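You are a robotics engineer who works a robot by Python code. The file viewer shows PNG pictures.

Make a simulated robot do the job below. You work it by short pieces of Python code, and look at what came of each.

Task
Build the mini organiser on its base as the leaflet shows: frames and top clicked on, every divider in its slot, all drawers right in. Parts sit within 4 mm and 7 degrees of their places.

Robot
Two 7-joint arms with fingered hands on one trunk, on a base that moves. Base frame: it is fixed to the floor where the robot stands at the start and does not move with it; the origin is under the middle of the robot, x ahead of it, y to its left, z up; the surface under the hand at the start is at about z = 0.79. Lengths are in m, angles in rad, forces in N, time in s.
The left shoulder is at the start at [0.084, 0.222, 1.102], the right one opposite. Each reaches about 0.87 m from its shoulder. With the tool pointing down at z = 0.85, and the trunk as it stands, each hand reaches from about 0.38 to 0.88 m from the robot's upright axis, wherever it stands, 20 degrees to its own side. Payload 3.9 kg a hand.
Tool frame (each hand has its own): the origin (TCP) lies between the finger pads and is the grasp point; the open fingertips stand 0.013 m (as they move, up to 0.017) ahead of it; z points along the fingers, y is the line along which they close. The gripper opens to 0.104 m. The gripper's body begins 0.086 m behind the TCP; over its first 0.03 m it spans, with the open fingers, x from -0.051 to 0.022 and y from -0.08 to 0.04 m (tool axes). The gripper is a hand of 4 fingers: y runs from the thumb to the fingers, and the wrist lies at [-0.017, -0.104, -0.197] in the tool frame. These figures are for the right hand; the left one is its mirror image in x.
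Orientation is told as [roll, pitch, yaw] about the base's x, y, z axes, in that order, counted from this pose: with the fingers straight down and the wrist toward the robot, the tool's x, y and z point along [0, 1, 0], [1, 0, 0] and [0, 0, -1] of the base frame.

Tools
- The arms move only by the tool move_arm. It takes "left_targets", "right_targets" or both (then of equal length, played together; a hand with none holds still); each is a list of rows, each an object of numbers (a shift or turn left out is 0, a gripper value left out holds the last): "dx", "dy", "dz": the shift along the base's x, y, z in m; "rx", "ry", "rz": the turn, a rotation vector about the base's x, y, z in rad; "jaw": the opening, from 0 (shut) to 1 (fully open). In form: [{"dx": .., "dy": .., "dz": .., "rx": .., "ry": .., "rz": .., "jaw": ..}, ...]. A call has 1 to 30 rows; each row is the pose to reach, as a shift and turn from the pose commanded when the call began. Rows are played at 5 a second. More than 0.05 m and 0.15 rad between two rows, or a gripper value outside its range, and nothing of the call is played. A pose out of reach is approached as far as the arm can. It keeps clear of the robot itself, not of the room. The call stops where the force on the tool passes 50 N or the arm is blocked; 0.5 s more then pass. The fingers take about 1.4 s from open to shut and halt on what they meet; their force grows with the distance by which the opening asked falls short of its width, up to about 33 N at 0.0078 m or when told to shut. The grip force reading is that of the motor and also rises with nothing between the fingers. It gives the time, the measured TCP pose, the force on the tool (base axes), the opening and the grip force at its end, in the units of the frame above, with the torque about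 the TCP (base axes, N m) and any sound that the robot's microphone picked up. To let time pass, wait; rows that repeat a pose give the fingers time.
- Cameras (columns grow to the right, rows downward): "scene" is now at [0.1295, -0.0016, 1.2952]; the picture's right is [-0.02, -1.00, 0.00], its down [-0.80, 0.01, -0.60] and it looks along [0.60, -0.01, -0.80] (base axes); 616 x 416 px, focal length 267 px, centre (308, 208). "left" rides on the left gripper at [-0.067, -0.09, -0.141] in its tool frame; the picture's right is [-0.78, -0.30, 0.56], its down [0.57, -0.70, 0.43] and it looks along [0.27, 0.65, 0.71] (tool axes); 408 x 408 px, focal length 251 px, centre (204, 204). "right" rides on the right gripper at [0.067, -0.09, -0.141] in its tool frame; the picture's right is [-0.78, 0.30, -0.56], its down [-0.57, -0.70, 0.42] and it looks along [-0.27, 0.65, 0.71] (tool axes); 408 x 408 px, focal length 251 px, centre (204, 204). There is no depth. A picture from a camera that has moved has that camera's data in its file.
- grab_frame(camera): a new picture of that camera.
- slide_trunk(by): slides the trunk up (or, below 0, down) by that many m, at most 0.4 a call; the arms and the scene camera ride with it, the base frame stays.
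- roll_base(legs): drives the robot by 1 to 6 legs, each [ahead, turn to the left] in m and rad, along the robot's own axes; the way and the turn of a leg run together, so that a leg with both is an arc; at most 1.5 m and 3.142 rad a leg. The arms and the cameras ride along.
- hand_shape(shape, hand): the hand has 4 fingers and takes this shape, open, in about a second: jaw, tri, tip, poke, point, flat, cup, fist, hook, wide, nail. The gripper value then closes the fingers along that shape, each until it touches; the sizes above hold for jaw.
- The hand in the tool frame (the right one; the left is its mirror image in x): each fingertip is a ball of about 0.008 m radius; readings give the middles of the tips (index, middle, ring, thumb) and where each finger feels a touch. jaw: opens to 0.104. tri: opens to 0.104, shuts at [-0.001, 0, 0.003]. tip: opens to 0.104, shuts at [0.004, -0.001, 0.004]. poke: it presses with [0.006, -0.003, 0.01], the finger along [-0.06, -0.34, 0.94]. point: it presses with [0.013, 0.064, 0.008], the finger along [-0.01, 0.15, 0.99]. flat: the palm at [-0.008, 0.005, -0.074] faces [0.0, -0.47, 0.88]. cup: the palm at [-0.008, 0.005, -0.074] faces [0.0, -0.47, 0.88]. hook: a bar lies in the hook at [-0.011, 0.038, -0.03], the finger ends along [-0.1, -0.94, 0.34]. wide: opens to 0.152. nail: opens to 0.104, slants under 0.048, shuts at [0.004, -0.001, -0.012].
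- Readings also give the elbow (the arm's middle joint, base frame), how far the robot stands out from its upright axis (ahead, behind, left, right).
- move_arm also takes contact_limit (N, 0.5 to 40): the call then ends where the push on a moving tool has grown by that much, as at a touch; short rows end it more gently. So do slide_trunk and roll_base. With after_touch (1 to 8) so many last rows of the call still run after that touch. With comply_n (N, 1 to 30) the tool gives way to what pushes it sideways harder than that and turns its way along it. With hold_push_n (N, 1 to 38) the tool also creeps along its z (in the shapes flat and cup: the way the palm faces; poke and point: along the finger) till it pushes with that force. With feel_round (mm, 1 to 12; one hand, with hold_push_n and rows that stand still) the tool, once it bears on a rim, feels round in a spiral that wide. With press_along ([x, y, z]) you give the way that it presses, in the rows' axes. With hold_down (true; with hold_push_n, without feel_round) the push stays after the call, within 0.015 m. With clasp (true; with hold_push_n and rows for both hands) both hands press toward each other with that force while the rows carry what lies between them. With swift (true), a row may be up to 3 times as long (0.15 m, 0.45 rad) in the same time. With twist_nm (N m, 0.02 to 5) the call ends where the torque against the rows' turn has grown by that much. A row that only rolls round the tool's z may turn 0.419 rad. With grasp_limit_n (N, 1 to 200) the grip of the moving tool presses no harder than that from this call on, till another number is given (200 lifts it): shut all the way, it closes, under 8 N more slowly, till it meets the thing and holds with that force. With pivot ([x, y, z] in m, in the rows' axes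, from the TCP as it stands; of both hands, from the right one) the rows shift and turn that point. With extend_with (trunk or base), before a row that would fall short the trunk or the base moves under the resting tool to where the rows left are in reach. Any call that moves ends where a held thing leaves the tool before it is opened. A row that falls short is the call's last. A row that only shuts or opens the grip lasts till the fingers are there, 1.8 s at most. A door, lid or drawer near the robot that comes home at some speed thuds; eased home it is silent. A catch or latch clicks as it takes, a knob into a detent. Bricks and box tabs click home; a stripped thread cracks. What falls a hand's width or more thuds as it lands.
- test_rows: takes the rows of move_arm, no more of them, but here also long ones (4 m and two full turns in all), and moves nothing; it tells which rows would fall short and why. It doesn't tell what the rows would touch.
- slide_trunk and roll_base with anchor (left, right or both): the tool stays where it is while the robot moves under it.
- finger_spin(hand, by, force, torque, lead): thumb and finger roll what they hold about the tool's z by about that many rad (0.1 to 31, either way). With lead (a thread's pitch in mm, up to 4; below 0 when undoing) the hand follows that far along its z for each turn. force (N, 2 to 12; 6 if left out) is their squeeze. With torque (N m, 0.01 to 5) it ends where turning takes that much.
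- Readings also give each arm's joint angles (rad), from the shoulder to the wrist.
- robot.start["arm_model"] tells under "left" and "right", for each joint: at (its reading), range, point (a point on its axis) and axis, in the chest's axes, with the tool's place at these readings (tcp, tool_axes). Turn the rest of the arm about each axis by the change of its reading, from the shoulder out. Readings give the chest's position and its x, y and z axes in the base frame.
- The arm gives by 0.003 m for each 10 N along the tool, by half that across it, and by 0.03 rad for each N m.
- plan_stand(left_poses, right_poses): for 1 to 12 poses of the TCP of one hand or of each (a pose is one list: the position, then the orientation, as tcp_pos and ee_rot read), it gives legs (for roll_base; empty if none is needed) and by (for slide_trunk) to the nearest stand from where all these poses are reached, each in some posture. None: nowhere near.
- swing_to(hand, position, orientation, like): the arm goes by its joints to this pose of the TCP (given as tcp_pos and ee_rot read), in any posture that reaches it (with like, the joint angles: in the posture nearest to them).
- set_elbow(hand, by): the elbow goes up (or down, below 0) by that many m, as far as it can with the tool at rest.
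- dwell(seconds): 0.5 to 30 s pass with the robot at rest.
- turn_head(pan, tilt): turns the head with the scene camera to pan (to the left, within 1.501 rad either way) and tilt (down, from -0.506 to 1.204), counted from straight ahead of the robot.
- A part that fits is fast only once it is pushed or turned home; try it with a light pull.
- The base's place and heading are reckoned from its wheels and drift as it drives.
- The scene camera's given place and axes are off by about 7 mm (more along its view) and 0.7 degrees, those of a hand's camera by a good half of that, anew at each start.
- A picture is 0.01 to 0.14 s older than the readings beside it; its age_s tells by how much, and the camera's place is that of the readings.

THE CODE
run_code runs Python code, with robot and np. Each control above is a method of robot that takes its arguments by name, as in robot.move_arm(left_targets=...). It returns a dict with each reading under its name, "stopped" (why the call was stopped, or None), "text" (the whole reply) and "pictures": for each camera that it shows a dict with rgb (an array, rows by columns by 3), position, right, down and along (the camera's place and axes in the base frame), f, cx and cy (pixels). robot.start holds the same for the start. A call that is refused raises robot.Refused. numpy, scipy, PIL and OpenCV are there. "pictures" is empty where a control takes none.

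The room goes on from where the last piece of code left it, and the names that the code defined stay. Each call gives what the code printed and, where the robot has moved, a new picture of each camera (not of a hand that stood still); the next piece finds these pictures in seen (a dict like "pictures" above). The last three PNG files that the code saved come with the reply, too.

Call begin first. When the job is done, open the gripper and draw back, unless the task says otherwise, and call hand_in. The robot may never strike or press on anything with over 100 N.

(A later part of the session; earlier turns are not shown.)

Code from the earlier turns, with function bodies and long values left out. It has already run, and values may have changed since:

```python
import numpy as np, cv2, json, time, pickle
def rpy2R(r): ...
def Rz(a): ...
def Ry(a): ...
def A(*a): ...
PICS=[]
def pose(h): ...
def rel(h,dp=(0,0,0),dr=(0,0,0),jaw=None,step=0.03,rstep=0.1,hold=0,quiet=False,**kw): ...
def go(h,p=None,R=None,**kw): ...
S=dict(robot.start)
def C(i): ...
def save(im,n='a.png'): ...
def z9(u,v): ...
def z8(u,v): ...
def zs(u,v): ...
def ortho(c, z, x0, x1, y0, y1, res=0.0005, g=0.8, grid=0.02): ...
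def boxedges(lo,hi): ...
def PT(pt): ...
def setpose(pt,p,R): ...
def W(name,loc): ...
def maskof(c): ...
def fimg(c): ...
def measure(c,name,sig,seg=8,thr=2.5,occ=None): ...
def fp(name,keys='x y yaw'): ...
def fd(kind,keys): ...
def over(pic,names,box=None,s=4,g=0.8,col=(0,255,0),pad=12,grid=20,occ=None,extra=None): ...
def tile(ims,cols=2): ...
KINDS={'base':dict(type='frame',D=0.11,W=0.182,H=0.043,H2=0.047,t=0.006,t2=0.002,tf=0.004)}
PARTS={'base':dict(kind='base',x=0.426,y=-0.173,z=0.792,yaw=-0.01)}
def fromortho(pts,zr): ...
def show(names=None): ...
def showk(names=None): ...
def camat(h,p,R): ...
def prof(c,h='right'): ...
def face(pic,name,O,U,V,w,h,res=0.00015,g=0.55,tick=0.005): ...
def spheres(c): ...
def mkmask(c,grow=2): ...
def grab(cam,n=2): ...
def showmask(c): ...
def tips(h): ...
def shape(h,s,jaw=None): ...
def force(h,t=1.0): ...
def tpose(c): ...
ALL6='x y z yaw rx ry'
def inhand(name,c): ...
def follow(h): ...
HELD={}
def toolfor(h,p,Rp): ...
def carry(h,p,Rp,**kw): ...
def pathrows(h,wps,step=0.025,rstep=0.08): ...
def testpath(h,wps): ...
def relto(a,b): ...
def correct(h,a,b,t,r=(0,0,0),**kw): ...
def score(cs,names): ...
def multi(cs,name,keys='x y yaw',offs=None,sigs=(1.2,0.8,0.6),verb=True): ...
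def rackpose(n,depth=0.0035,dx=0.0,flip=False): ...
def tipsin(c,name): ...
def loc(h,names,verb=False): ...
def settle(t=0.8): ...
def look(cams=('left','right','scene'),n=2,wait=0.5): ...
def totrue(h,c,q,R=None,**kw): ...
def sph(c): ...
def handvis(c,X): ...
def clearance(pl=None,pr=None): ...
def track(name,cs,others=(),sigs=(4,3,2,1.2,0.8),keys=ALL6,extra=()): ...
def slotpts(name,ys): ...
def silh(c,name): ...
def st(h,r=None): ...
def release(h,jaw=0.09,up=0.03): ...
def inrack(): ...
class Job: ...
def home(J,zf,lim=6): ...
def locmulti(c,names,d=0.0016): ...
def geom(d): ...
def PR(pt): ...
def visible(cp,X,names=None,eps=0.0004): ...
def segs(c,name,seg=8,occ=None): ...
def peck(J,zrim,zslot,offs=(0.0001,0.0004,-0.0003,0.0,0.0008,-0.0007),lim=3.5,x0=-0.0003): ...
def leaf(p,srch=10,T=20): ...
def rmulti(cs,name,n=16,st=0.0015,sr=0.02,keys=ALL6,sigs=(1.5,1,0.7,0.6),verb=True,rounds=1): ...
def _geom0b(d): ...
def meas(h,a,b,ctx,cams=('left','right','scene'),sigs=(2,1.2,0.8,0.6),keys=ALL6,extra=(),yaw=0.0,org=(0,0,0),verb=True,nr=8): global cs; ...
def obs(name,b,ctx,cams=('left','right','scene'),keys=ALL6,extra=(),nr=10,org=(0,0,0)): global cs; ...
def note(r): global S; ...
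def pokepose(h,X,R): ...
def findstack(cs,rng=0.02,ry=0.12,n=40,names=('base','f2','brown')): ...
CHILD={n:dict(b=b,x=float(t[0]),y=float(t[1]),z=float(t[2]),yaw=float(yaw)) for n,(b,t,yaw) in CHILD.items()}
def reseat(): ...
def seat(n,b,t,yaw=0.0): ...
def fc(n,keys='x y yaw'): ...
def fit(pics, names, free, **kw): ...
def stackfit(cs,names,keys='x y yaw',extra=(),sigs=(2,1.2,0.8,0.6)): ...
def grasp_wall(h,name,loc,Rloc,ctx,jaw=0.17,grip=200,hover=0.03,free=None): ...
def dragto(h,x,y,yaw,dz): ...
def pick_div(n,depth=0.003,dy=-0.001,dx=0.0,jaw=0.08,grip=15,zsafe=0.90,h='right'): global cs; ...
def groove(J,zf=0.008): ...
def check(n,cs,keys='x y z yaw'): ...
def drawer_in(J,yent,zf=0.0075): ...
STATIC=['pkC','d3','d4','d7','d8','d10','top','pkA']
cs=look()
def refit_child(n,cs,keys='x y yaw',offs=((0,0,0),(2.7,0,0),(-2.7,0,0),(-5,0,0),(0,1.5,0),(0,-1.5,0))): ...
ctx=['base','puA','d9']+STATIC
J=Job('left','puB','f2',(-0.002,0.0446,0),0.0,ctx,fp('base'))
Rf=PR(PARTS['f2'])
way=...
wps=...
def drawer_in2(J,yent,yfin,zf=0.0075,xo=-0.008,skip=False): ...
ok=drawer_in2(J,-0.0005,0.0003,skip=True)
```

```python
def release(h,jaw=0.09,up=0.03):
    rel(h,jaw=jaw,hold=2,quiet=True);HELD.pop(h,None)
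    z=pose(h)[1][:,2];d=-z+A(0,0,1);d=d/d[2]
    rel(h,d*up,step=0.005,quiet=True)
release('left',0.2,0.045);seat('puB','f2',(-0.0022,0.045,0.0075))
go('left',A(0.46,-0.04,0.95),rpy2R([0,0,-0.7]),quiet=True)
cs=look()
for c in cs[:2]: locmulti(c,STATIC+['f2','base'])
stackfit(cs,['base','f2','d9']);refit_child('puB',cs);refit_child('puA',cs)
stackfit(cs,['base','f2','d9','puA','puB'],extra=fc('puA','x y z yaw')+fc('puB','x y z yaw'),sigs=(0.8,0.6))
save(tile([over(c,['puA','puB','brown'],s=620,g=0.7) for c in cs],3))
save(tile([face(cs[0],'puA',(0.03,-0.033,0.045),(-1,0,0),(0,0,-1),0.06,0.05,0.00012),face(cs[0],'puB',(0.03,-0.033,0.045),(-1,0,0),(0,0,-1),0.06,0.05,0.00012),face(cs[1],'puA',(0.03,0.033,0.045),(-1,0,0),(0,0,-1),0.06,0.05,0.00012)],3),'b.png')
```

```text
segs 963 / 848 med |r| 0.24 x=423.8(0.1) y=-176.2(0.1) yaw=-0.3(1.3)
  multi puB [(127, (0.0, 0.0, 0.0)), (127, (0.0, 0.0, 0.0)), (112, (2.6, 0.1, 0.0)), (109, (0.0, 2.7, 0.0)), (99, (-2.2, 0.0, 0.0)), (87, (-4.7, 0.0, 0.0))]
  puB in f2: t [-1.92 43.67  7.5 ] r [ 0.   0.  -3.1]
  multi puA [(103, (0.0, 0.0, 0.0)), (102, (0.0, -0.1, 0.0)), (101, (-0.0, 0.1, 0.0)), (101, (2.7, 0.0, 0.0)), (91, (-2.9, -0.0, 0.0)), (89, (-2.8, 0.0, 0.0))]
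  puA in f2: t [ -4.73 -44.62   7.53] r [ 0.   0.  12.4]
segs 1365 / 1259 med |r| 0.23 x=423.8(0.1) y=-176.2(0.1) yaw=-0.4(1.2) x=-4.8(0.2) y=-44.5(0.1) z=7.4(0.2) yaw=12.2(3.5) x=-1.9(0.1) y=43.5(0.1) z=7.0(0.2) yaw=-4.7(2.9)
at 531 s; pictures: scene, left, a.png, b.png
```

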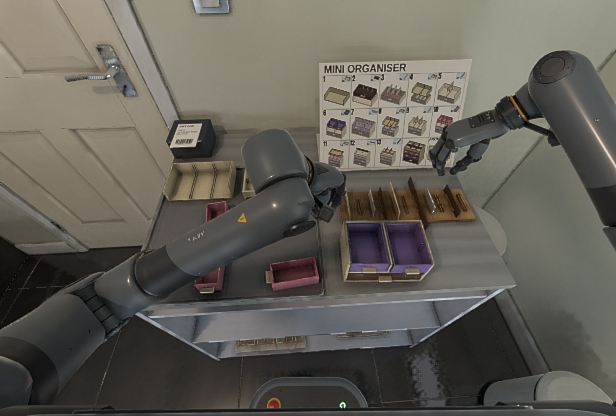

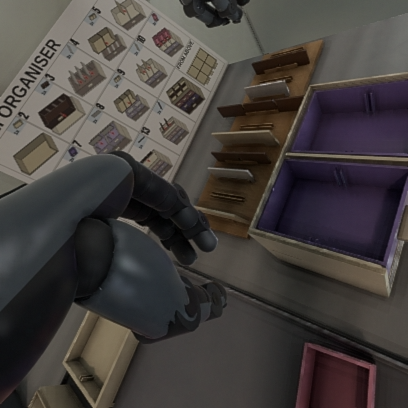

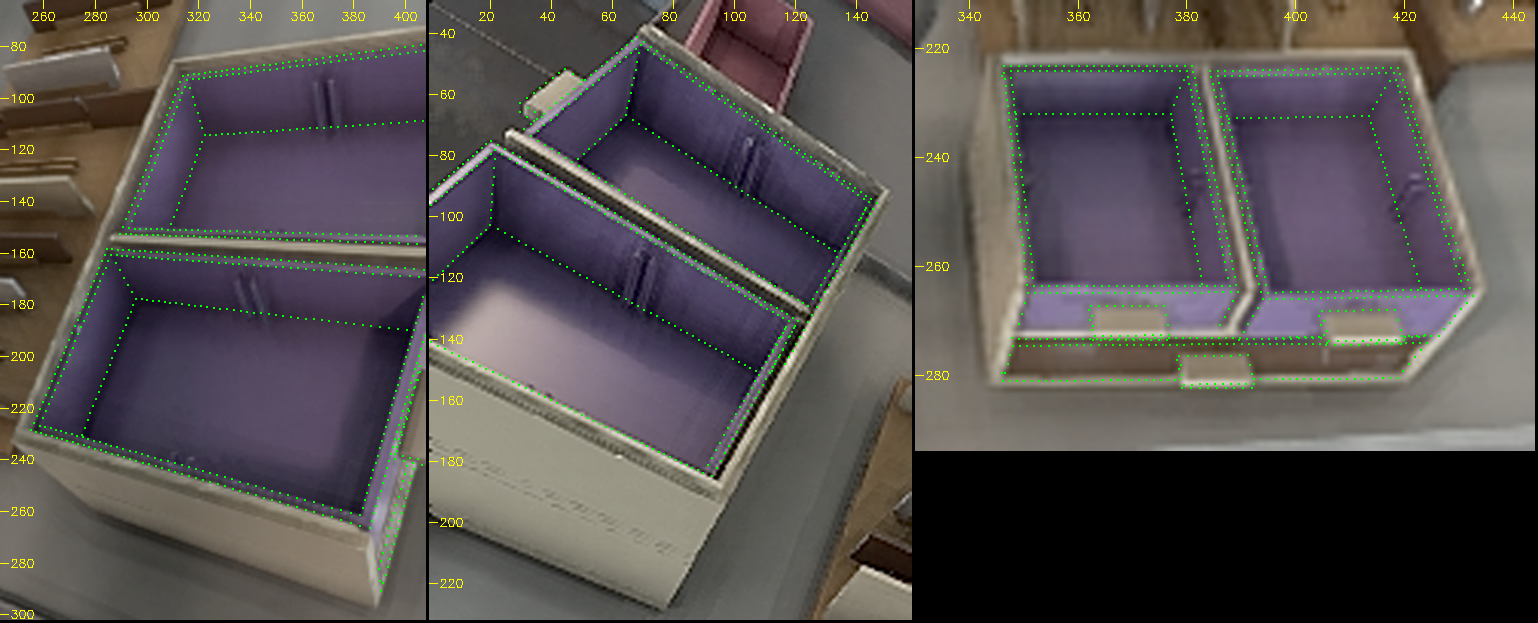

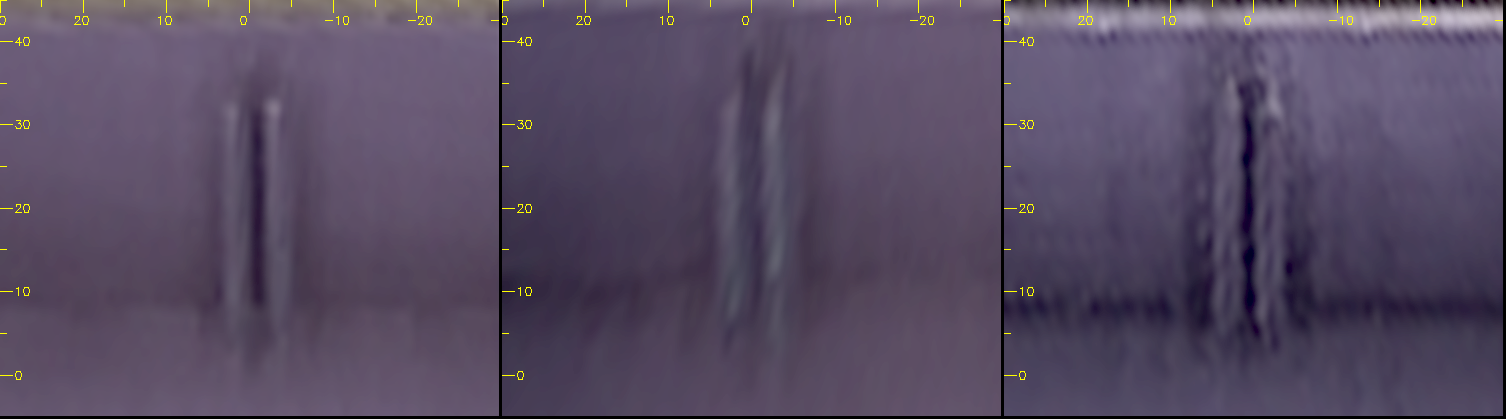

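```python
KINDS['gs'].update(H=0.030,L=0.0737)
for n in('d3','d8'): PARTS[n]['z']=0.8012
if pick_div('d8',dy=0):
    STATIC.remove('d8')
    rel('right',(0,0,0.06),quiet=True);follow('right')
    for yw in(np.pi/2,-np.pi/2):
        Rd=PR(PARTS['puA'])@Rz(yw)
        wps=[toolfor('right',A(0.50,-0.26,0.925),Rz(yw/2)),toolfor('right',W('puA',(0,0,0.07)),Rd),toolfor('right',W('puA',(0,0,0.003)),Rd),toolfor('right',W('puB',(0,0,0.07)),Rd),toolfor('right',W('puB',(0,0,0.003)),Rd)]
        testpath('right',wps)
```

```text
segs 178 / 182 med |r| 0.23 rx=16.8(9.1)
right p [ 0.5883 -0.3402  0.8291] rpy [0.0, -0.001, 1.603] F [-0.1, 0.1, 0.4] gap 0.0083 gf 0.0 el [ 0.26 -0.4   1.06] stop None
  tips [[0.0072, 0.0061, 0.004], [-0.0109, 0.0061, 0.0038], [-0.0294, -0.0074, -0.0566], [-0.0002, -0.0064, 0.0025]] [('right_touch', [[0.0071, 0.0008, 0.004], [-0.0104, 0.0007, 0.0034], None, [-0.0003, -0.0021, 0.0032]])]
  in hand [-1.4 -0.2 27.4] [   14.   -12. -1568.]
right p [ 0.5893 -0.3409  0.847 ] rpy [0.0, -0.001, 1.603] F [0.8, -0.6, -0.2] gap 0.0001 gf 15.2 el [ 0.26 -0.4   1.06] stop None
14 every row is in reach
14 every row is in reach
at 542 s; pictures: scene, right
```

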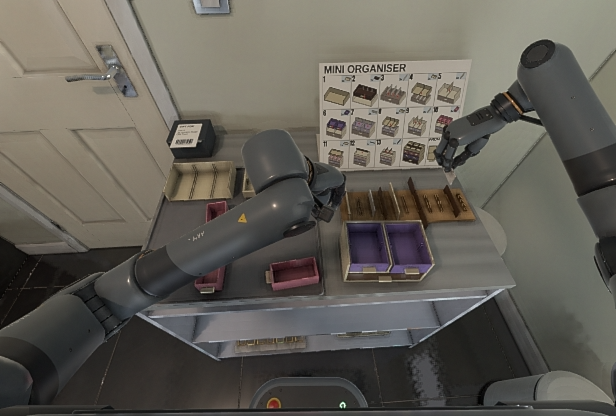

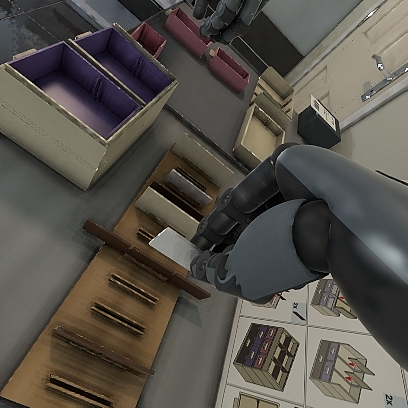

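```python
ctx=['base','f2','puB','d9']+STATIC
J=Job('right','d8','puA',(0,0,0),np.pi/2,ctx,fp('base')+fc('puA'))
go('left',A(0.455,-0.065,0.935),rpy2R([0,0,-0.9]),quiet=True)
carry('right',A(0.50,-0.26,0.925),Rz(np.pi/4));J.carry((0,0,0.075));J.carry((0,0,0.058));print(clearance())
J.m(sigs=(3,2,1.2,0.8,0.6));J.to((0,0,0.046));J.m();J.show(n=3,size=600)
```

```text
right p [ 0.4976 -0.2589  0.9526] rpy [0.0, 0.017, 2.356] F [-0.7, -0.4, 0.6] gap 0.0001 gf 15.2 el [ 0.25 -0.44  1.13] stop None
right p [ 0.4169 -0.2208  0.9461] rpy [-0.001, 0.017, -3.134] F [-1.1, -0.6, -0.1] gap 0.0001 gf 15.6 el [ 0.27 -0.45  1.19] stop None
right p [ 0.4192 -0.2245  0.9288] rpy [0.0, 0.015, -3.124] F [0.1, 0.2, -0.7] gap 0.0001 gf 15.0 el [ 0.27 -0.45  1.19] stop None
0.06838191884958153
  d8/puA t [-1.22 -1.41 57.55] r [-42. -17. -20.] | hand [-2.6 -1.9 27.5] | sc 24/26 F [0.42, 0.08, -0.27]
  d8/puA t [-0.32  0.55 46.39] r [ 0. -3. -3.] | hand [-2.6 -2.  27.3] | sc 25/26 F [0.11, -0.08, 0.11]
at 551 s; pictures: scene, right, left, a.png
```

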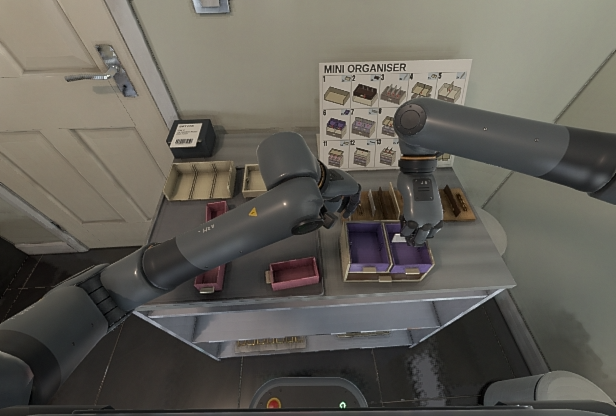

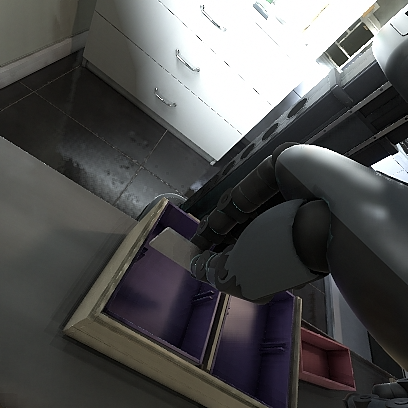

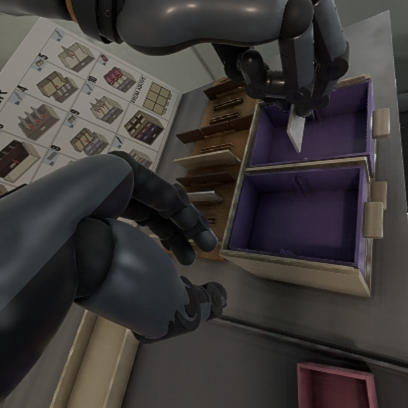

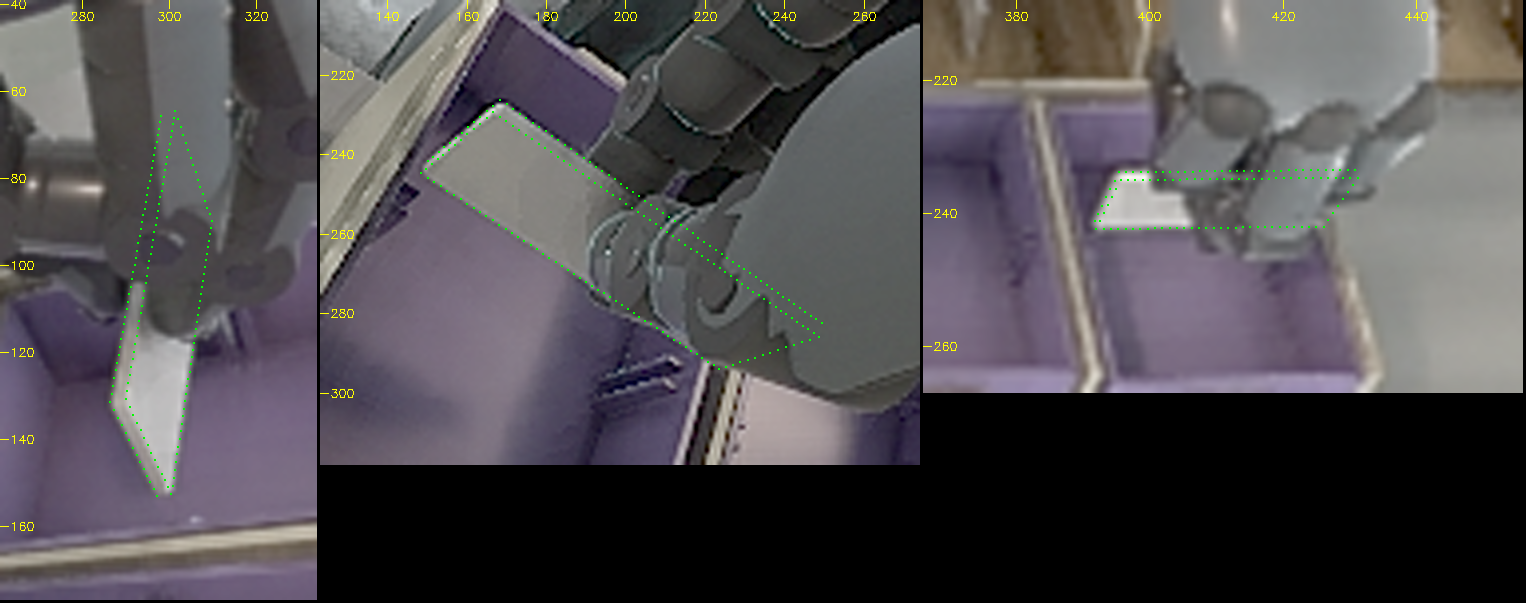

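```python
ok=peck(J,0.037,0.031,x0=0.0);print(ok);J.show(n=3,size=600)
```

```text
d8/puA t [ 1.11 -0.05 40.63] r [ 0.  3. 10.] | hand [-3.2 -2.  26.9] | sc 24/26 F [0.27, -0.09, -0.14]
  d8/puA t [ 1.38 -0.58 37.02] r [  8.  10. -10.] | hand [-1.9 -2.6 26.4] | sc 21/26 F [0.11, 0.11, -0.09]
  d8/puA t [-3.46 -0.11 40.07] r [-7. -5. -1.] | hand [-2.2 -2.1 27.3] | sc 23/24 F [0.17, 0.11, -0.08]
right p [ 0.4205 -0.2231  0.9068] rpy [0.007, -0.017, -3.102] F [-1.0, -0.4, 2.4] gap 0.0001 gf 14.7 el [ 0.27 -0.44  1.18] stop stopped in row 7 (right hand): the force on the tool changed by as much as 
  d8/puA t [ 0.95  0.47 35.8 ] r [-12.  62.  21.] | hand [-2.  -1.7 27.5] | sc 19/21 F [-0.15, 0.49, 1.66]
  d8/puA t [-1.97 -0.38 38.89] r [-31.  -2.  25.] | hand [-3.4 -2.4 27.2] | sc 24/25 F [-0.15, 0.01, 0.02]
  d8/puA t [ 0.02  0.24 37.99] r [ -3.  -8. -26.] | hand [-2.4 -2.4 27.6] | sc 23/25 F [0.17, -0.11, -0.07]
  d8/puA t [ 2.44  0.32 38.3 ] r [ 6. -4.  5.] | hand [-2.1 -2.8 26.7] | sc 20/23 F [-0.24, -0.31, -0.01]
  d8/puA t [-3.07 -0.06 39.53] r [-4. 12. -9.] | hand [-2.3 -2.4 27.8] | sc 24/26 F [0.04, 0.3, 0.16]
  d8/puA t [-3.84 -0.38 35.92] r [-4. 52. -9.] | hand [-1.4 -2.3 27.6] | sc 23/24 F [-0.02, 0.97, 1.83]
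  d8/puA t [ 0.28 -1.03 37.83] r [-5.  6. -3.] | hand [-3.  -3.  26.3] | sc 20/23 F [0.19, -0.34, -0.13]
  d8/puA t [-3.39  0.44 39.04] r [ 5.  3. -1.] | hand [-2.2 -2.5 27.6] | sc 24/25 F [0.39, 0.18, -0.38]
  d8/puA t [-0.22 -0.18 38.76] r [-6.  1. -4.] | hand [-2.3 -2.4 27.8] | sc 24/26 F [0.12, -0.52, -0.01]
  d8/puA t [-0.15  0.08 34.91] r [-12.   1.  18.] | hand [-2.7 -2.5 27.6] | sc 22/24 F [-0.2, -0.11, -0.16]
  d8/puA t [ 0.1   0.36 32.7 ] r [5. 7. 2.] | hand [-2.3 -2.7 27.2] | sc 20/21 F [-0.13, -0.17, 0.09]
  d8/puA t [-0.44 -0.34 26.49] r [8. 5. 5.] | hand [-2.3 -2.3 27.8] | sc 16/20 F [-0.02, 0.04, -0.18]
True
at 571 s; pictures: scene, right, a.png
```

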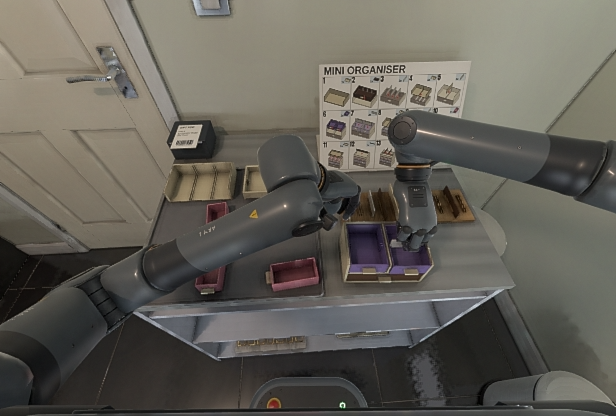

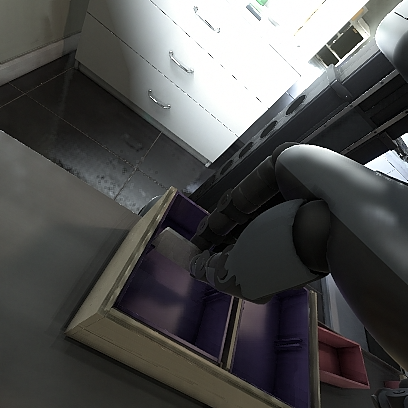

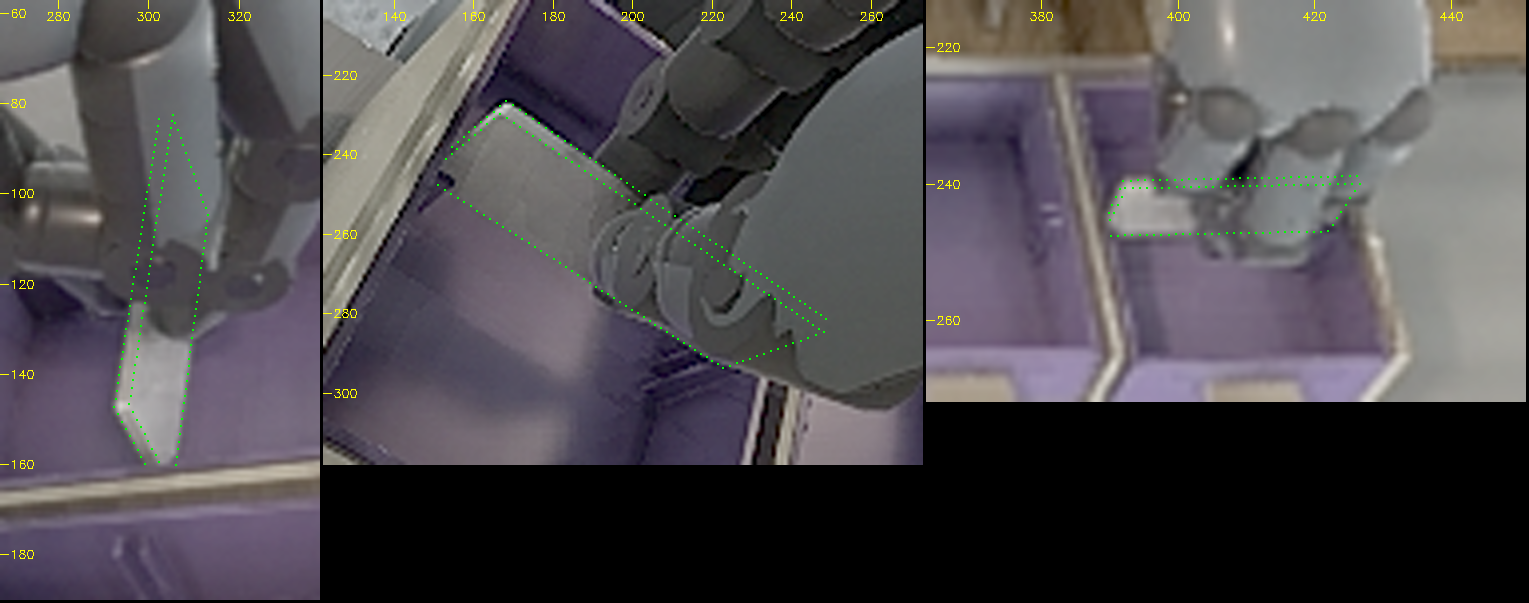

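```python
r=rel('right',(0,0,-0.029),contact_limit=6,step=0.002);z_end=pose('right')[0][2];print('tcp over drawer floor',z_end-PARTS['puA']['z']-0.003)
if r['stopped'] and abs(z_end-PARTS['puA']['z']-0.003-0.0275)<0.002:
    rel('right',(0.0042,0,0.0008),step=0.001,contact_limit=3);settle(0.5)
    release('right',0.12,0.045);CHILD['puA']['x']=-0.0022;seat('d8','puA',(0,0,0.003),np.pi/2)
    rel('right',(0,0,0.03),quiet=True)
    go('right',A(0.53,-0.25,0.95),rpy2R([0,0,1.57]),quiet=True)
    go('left',A(0.455,-0.0,0.935),rpy2R([0,0,-0.9]),quiet=True)
    cs=look()
    for c in cs[:2]: locmulti(c,STATIC+['f2','base'])
    stackfit(cs,['base','f2','d9']);refit_child('puA',cs);check('d8',cs,ALL6)
    save(tile([over(c,['puA','d8'],s=620,g=0.7) for c in cs],3));reseat()
```

```text
right p [ 0.4188 -0.221   0.8741] rpy [0.012, -0.059, -3.126] F [-0.9, 0.4, 1.5] gap 0.0001 gf 14.8 el [ 0.29 -0.43  1.16] stop stopped in row 15 (right hand): the force on the tool changed by as much as
tcp over drawer floor 0.026986596213104844
right p [ 0.4227 -0.2217  0.8739] rpy [0.012, -0.06, -3.125] F [-1.3, 0.0, 0.9] gap 0.0001 gf 15.5 el [ 0.29 -0.43  1.16] stop None
segs 916 / 842 med |r| 0.19 x=423.8(0.1) y=-176.2(0.1) yaw=1.1(1.1)
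  multi puA [(132, (0.0, 0.0, 0.0)), (130, (-0.0, -0.0, 0.0)), (106, (-4.0, 0.0, 0.0)), (105, (-2.5, 0.0, 0.0)), (104, (2.7, -0.0, 0.0)), (100, (-0.0, -1.6, 0.0))]
  puA in f2: t [ -1.86 -44.11   7.41] r [0.  0.  2.1]
segs 44 / 44 med |r| 0.11 x=422.2(0.2) y=-218.5(1.3) z=847.2(0.5) yaw=1571.5(5.5) rx=8.8(8.3) ry=6.0(24.2)
  d8 in puA: t [0.16 1.76 3.06] r [   2.3   11.6 1568.3]
at 586 s; pictures: scene, right, left, a.png
```

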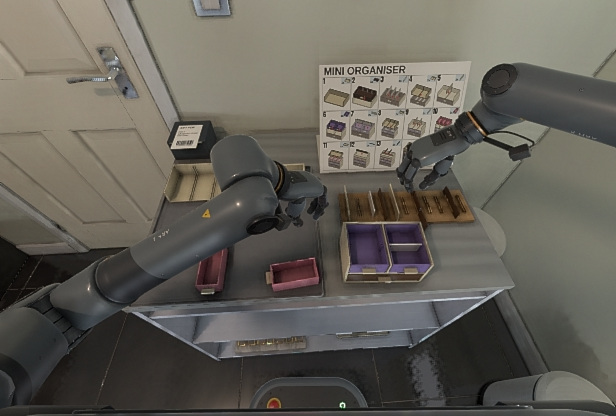

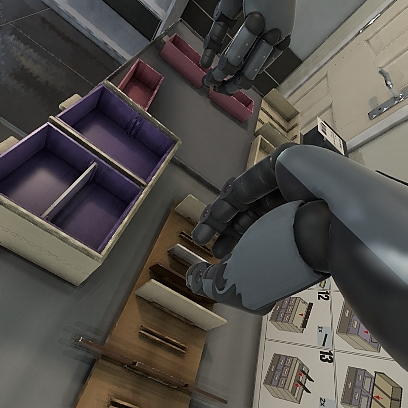

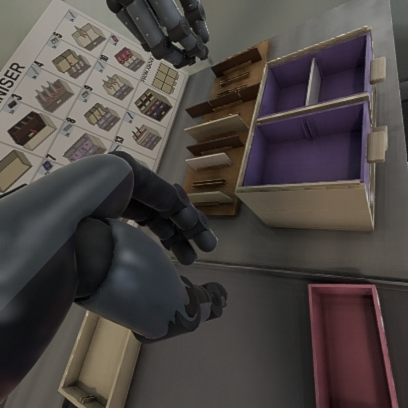

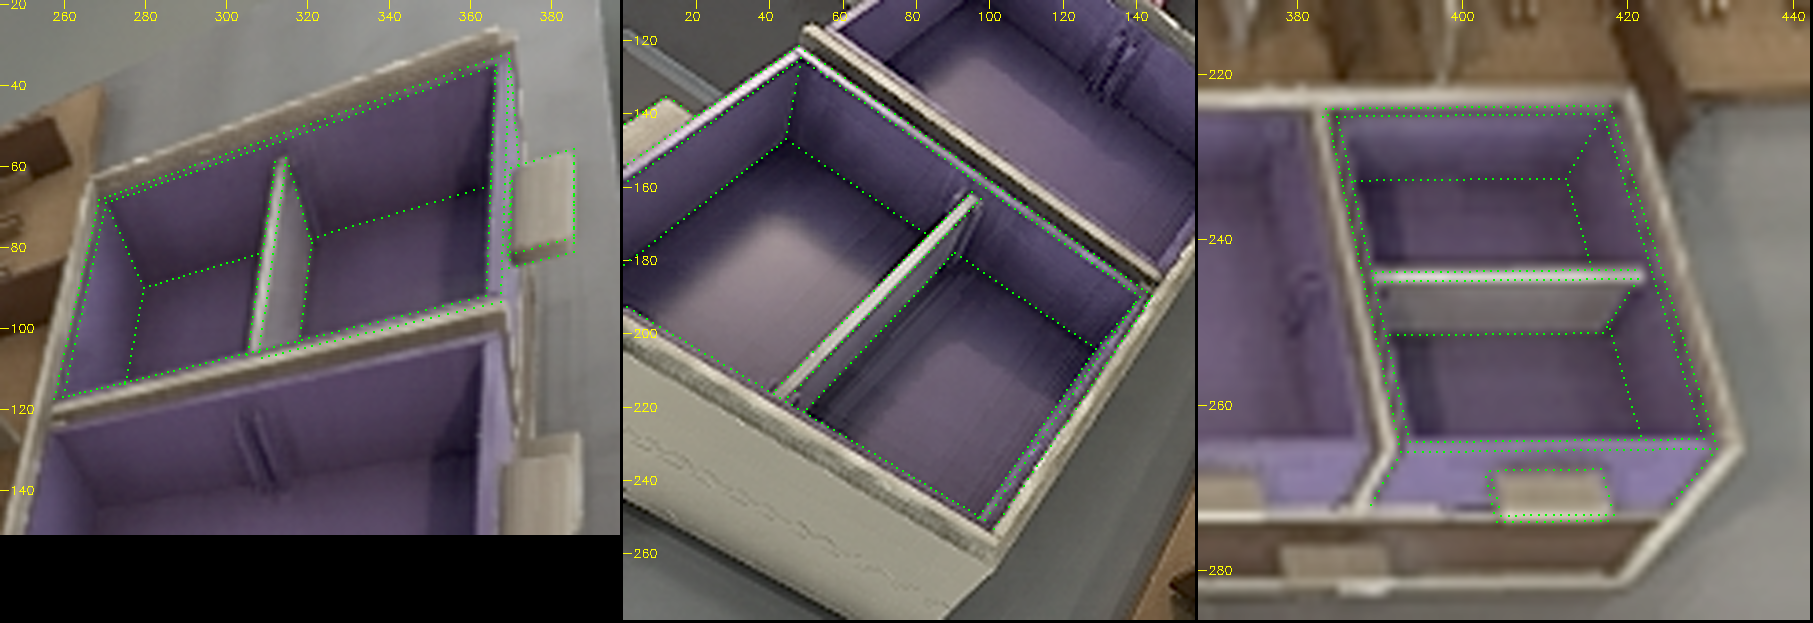

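```python
refit_child('puB',cs);stackfit(cs,['base','f2','d9','puA','puB','d8'],extra=fc('puB','x y yaw'),sigs=(0.8,0.6))
if pick_div('d3',dy=0.0005):
    STATIC.remove('d3')
    rel('right',(0,0,0.06),quiet=True);follow('right')
    ctx=['base','f2','puA','d9','d8']+STATIC
    J=Job('right','d3','puB',(0,0,0),np.pi/2,ctx,())
    go('left',A(0.455,0.02,0.935),rpy2R([0,0,-0.9]),quiet=True)
    carry('right',A(0.50,-0.17,0.925),Rz(np.pi/4));J.carry((0,0,0.075));J.carry((0,0,0.058));print(clearance())
    J.m(sigs=(3,2,1.2,0.8,0.6));J.to((0,0,0.046));J.m()
    ok=peck(J,0.037,0.031,x0=0.0);print(ok);J.show(n=3,size=600)
```

```text
multi puB [(118, (0.0, 0.0, 0.0)), (117, (-0.0, 0.0, 0.0)), (99, (2.8, 0.0, 0.0)), (99, (0.0, -1.9, 0.0)), (92, (-2.2, -0.0, 0.0)), (91, (-4.6, 0.0, 0.0))]
  puB in f2: t [-1.72 43.66  7.02] r [ 0.   0.  -1.1]
segs 1392 / 1335 med |r| 0.21 x=423.9(0.1) y=-176.2(0.1) yaw=1.7(1.0) x=-1.7(0.1) y=43.7(0.2) yaw=-0.8(3.2)
segs 143 / 148 med |r| 0.19 rx=46.4(8.4)
right p [ 0.5867 -0.1809  0.8297] rpy [-0.003, -0.002, 1.601] F [0.2, 0.0, 0.2] gap 0.0082 gf 0.1 el [ 0.31 -0.41  1.16] stop None
  tips [[0.0072, 0.0073, 0.0044], [-0.0112, 0.0074, 0.0042], [-0.0302, -0.0064, -0.0577], [-0.0001, -0.0073, 0.0011]] [('right_touch', [[0.0067, 0.0007, 0.0034], [-0.0107, 0.0025, 0.0041], None, [-0.0003, -0.0022, 0.0016]])]
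  in hand [ 1.2  1.2 28. ] [   35.   -32. -1571.]
right p [ 0.5856 -0.1815  0.848 ] rpy [-0.003, -0.001, 1.601] F [0.7, -0.7, 0.0] gap 0.0 gf 15.4 el [ 0.3  -0.41  1.17] stop None
right p [ 0.4988 -0.1686  0.953 ] rpy [-0.002, 0.043, 2.357] F [0.1, -0.1, -0.1] gap 0.0 gf 15.0 el [ 0.29 -0.43  1.21] stop None
right p [ 0.4237 -0.1319  0.9462] rpy [-0.001, 0.039, -3.143] F [-0.3, -0.8, 0.2] gap 0.0 gf 14.8 el [ 0.32 -0.4   1.22] stop None
right p [ 0.4219 -0.1308  0.931 ] rpy [0.0, 0.047, -3.132] F [0.1, -0.3, -0.6] gap 0.0 gf 14.8 el [ 0.32 -0.39  1.21] stop None
0.06212284287909836
  d3/puB t [-0.91  0.1  58.58] r [-93. -23. -42.] | hand [ 0.7 -2.  27.6] | sc 22/24 F [0.21, 0.1, -0.43]
  d3/puB t [-0.55 -0.27 46.67] r [-10.  20.   2.] | hand [ 1.1 -2.1 27.6] | sc 24/24 F [0.3, 0.31, 0.12]
  d3/puB t [ 0.31 -1.24 39.7 ] r [24. 64. 44.] | hand [ 2.6 -3.1 25.5] | sc 19/25 F [0.35, 0.32, -0.05]
  d3/puB t [ 0.28  0.81 38.03] r [-25. -67. -43.] | hand [ 1.  -2.  27.9] | sc 23/26 F [-0.09, -0.04, -0.39]
  d3/puB t [-0.47 -0.39 38.99] r [-4.  7. 17.] | hand [ 1.3 -2.9 26.7] | sc 22/24 F [0.1, -0.11, -0.2]
  d3/puB t [-0.06 -0.68 33.52] r [-7.  5. 17.] | hand [ 1.2 -3.  26.7] | sc 20/22 F [0.19, 0.03, -0.21]
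  d3/puB t [ 0.77  0.18 35.09] r [2. 8. 5.] | hand [ 1.2 -2.6 27.2] | sc 19/22 F [0.29, -0.11, 0.05]
  d3/puB t [-0.97  0.   25.26] r [ 2. 22. -8.] | hand [ 1.3 -2.5 27.7] | sc 13/16 F [0.02, 0.46, -0.59]
True
at 617 s; pictures: scene, right, left, a.png
```

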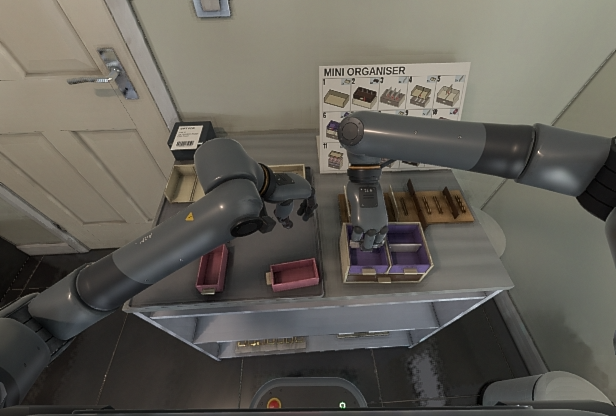

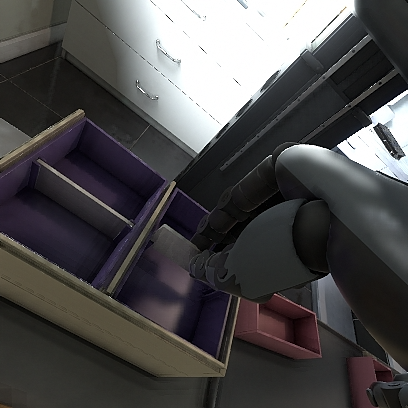

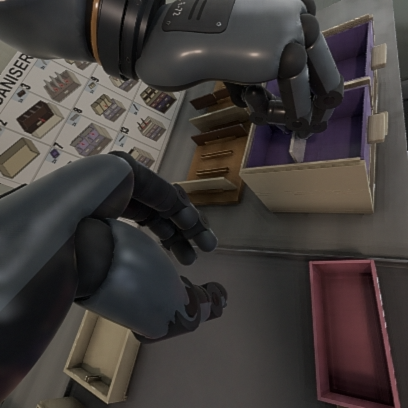

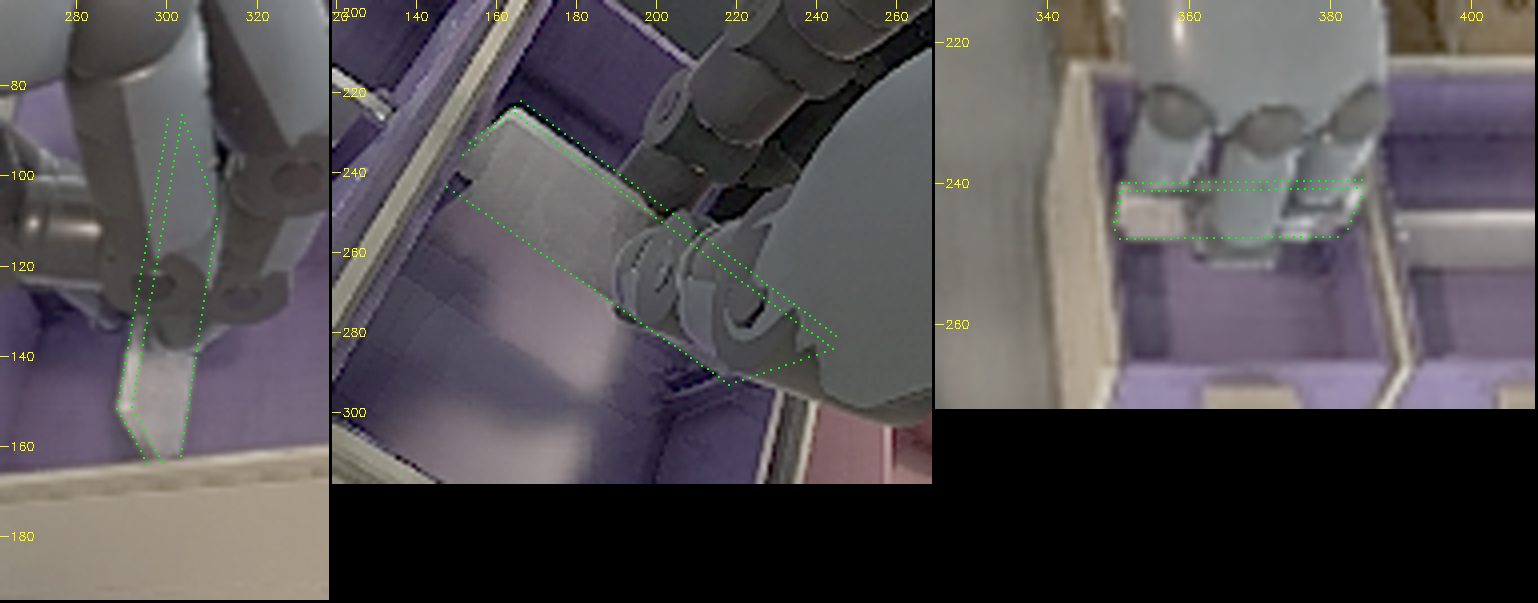

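```python
r=rel('right',(0,0,-0.028),contact_limit=6,step=0.002);z_end=pose('right')[0][2];print('tcp over drawer floor',z_end-PARTS['puB']['z']-0.003)
if r['stopped'] and abs(z_end-PARTS['puB']['z']-0.003-0.0275)<0.002:
    rel('right',(0.001,0,0.0008),step=0.001,contact_limit=3);settle(0.5)
    release('right',0.12,0.045);seat('d3','puB',(0,0,0.003),np.pi/2)
    rel('right',(0,0,0.03),quiet=True)
    go('right',A(0.53,-0.25,0.95),rpy2R([0,0,1.57]),quiet=True)
    go('left',A(0.455,-0.03,0.94),rpy2R([0,0,-0.9]),quiet=True)
    cs=look()
    for c in cs[:2]: locmulti(c,STATIC+['f2','base'])
    stackfit(cs,['base','f2','d9']);refit_child('puA',cs);refit_child('puB',cs);check('d8',cs,ALL6);check('d3',cs,ALL6);check('d9',cs,ALL6)
    save(tile([over(c,['d3','d8'],s=800,g=0.7,pad=45) for c in cs[:2]],3));reseat();print(S['chest position'])
```

```text
right p [ 0.4223 -0.1316  0.8752] rpy [0.001, -0.068, -3.115] F [0.4, 0.3, 0.7] gap 0.0 gf 15.1 el [ 0.33 -0.37  1.17] stop stopped in row 14 (right hand): the force on the tool changed by as much as
tcp over drawer floor 0.028477040997720086
right p [ 0.4224 -0.1316  0.8753] rpy [0.001, -0.068, -3.115] F [0.0, -0.5, 0.5] gap 0.0 gf 15.0 el [ 0.33 -0.37  1.17] stop None
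segs 854 / 795 med |r| 0.19 x=423.9(0.1) y=-176.3(0.1) yaw=0.5(1.1)
  multi puA [(145, (0.0, 0.0, 0.0)), (145, (0.0, -0.0, 0.0)), (118, (-2.5, -0.0, 0.0)), (114, (2.6, 0.0, 0.0)), (112, (0.0, 2.6, 0.0)), (109, (-4.1, 0.0, 0.0))]
  puA in f2: t [ -1.82 -44.22   7.41] r [0.  0.  1.4]
  multi puB [(131, (0.0, 0.0, 0.0)), (131, (0.0, 0.0, 0.0)), (107, (-0.0, 2.0, 0.0)), (104, (2.6, 0.0, 0.0)), (103, (-2.3, 0.0, 0.0)), (94, (-4.7, 0.1, 0.0))]
  puB in f2: t [-1.67 43.43  7.02] r [ 0.  0. -2.]
segs 42 / 42 med |r| 0.10 x=422.3(0.2) y=-218.5(1.6) z=847.2(0.5) yaw=1572.1(6.3) rx=7.6(8.1) ry=-0.0(26.5)
  d8 in puA: t [0.19 2.01 3.09] r [   6.     6.  1570.2]
segs 40 / 40 med |r| 0.10 x=422.0(0.2) y=-129.2(1.1) z=847.3(0.6) yaw=1575.4(8.1) rx=-1.9(8.8) ry=-0.6(25.9)
  d3 in puB: t [-0.22  3.66  3.58] r [  -1.1   -2.  1577. ]
segs 48 / 48 med |r| 0.06 x=421.2(0.3) y=-176.4(1.7) z=843.8(0.2) yaw=6.5(4.8) rx=-1.5(43.7) ry=-3.2(5.8)
  d9 in f2: t [-2.7  -0.07  7.09] r [-1.5 -3.2  6.1]
[0.0011, 0.0005, 1.2076]
at 631 s; pictures: scene, right, left, a.png
```

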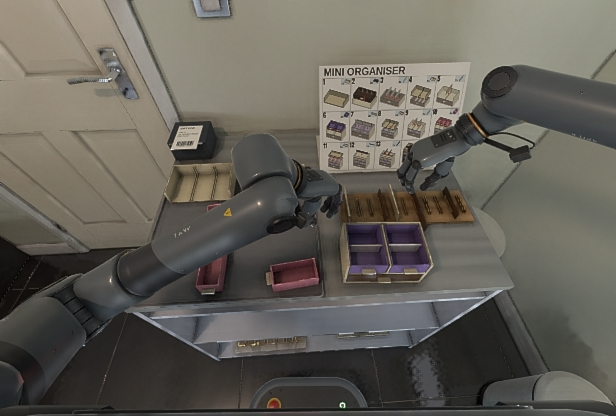

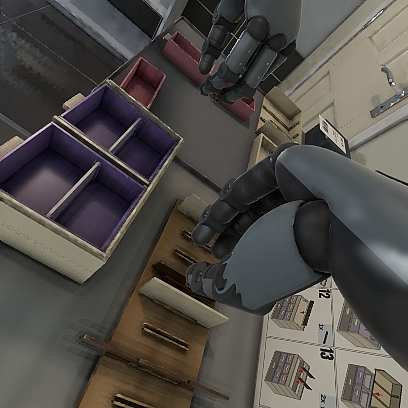

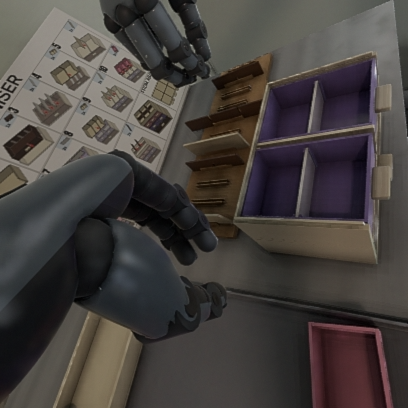

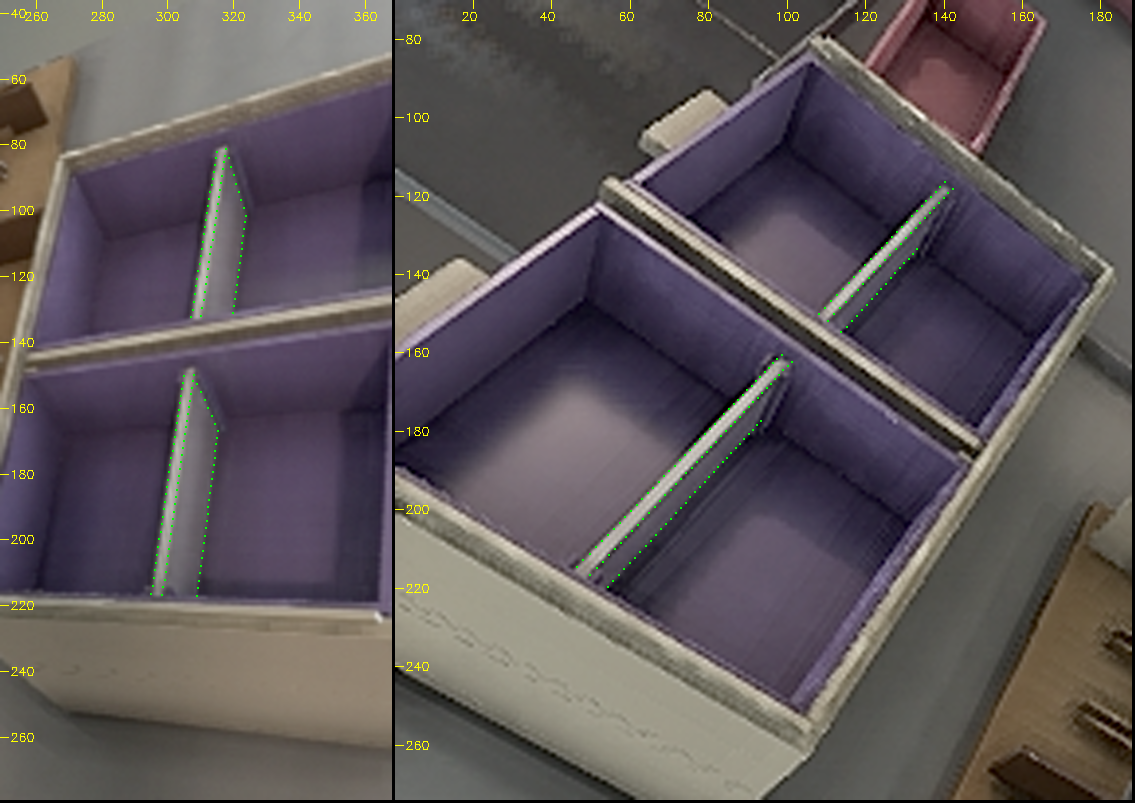

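```python
go('right',A(0.555,-0.365,0.965),rpy2R([0,0,1.45]),quiet=True)
go('left',A(0.60,0.25,0.95),rpy2R([0,0,-0.3]),quiet=True)
go('left',A(0.70,0.36,0.92),rpy2R([0,0.1,-0.2]),quiet=True,jaw=0.17)
L=look(['left','scene']);locmulti(L[0],['top','pkA','pkB'])
for i in(24,25): PICS[i].pop('segc',None)
rmulti(L+[PICS[24],PICS[25]],'f3',keys='x y z yaw');show(['f3'])
save(tile([over(c,['f3'],s=620,g=0.7) for c in L],3),'b.png')
ok=grasp_wall('left','f3',(0.0527,0.0,0.036),Ry(0.13),['top','pkA'])
if ok:
    r=rel('left',(0,0,0.012),step=0.002,contact_limit=6);force('left',1.5)
    meas('left','f3','top',['pkA','pkB','pkC','base'],cams=('left','scene'),sigs=(4,3,2,1.2,0.8));show(['f3'])
    save(tile([over(c,['f3'],s=620,g=0.7) for c in cs],3))
```

```text
rmulti f3 [(355, (0.0, 0.0, 0.0)), (355, (0.0, -0.0, -0.0)), (355, (0.0, -0.0, -0.0)), (355, (0.0, -0.0, -0.0)), (355, (0.0, -0.0, -0.0))]
f3 x=669.1 y=306.8 z=794.4 yaw=53.7
segs 172 / 178 med |r| 0.20 x=669.1(0.4) y=307.1(0.2) yaw=51.7(3.0)
left p [0.7219 0.3067 0.8338] rpy [0.004, 0.131, 0.052] F [0.5, -0.2, 0.4] gap 0.0176 gf 0.0 el [0.29 0.35 1.06] stop None
  tips in f3 [[69.5, -8.0, 32.6], [68.7, 10.6, 32.0], [53.4, 29.0, 93.4], [34.6, -1.0, 37.9]]
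  in hand [  0.5 -47.5  45.5] [  -3. -131.    0.]
left p [0.7246 0.3085 0.8325] rpy [0.001, 0.127, 0.052] F [0.2, -1.1, -0.4] gap 0.0 gf 33.4 el [0.29 0.35 1.06] stop None
  tips [[-0.007, 0.0079, 0.0045], [0.0113, 0.0082, 0.0036], [0.0297, -0.0052, -0.0638], [0.0001, -0.0068, 0.0019]] [('left_touch', [[-0.0086, 0.0026, 0.0033], [0.0116, 0.0023, 0.0039], None, [0.0009, -0.0019, 0.0006]])]
left p [0.7237 0.3081 0.8464] rpy [-0.007, 0.135, 0.049] F [0.0, -0.8, -1.0] gap 0.0 gf 32.9 el [0.29 0.35 1.06] stop None
  dwell left F [0.5, -1.1, -1.2] T [-0.01, -0.04, 0.01]
  f3/top t [ -1.51 213.55  13.85] r [ 1. 56. 22.] | hand [ -0.4 -50.   42.6] | sc 129/212 F [-0.19, 0.04, -1.76]
f3 x=667.5 y=306.5 z=810.6 yaw=76.9 rx=1.6 ry=56.3
at 650 s; pictures: scene, right, left, b.png, a.png
```

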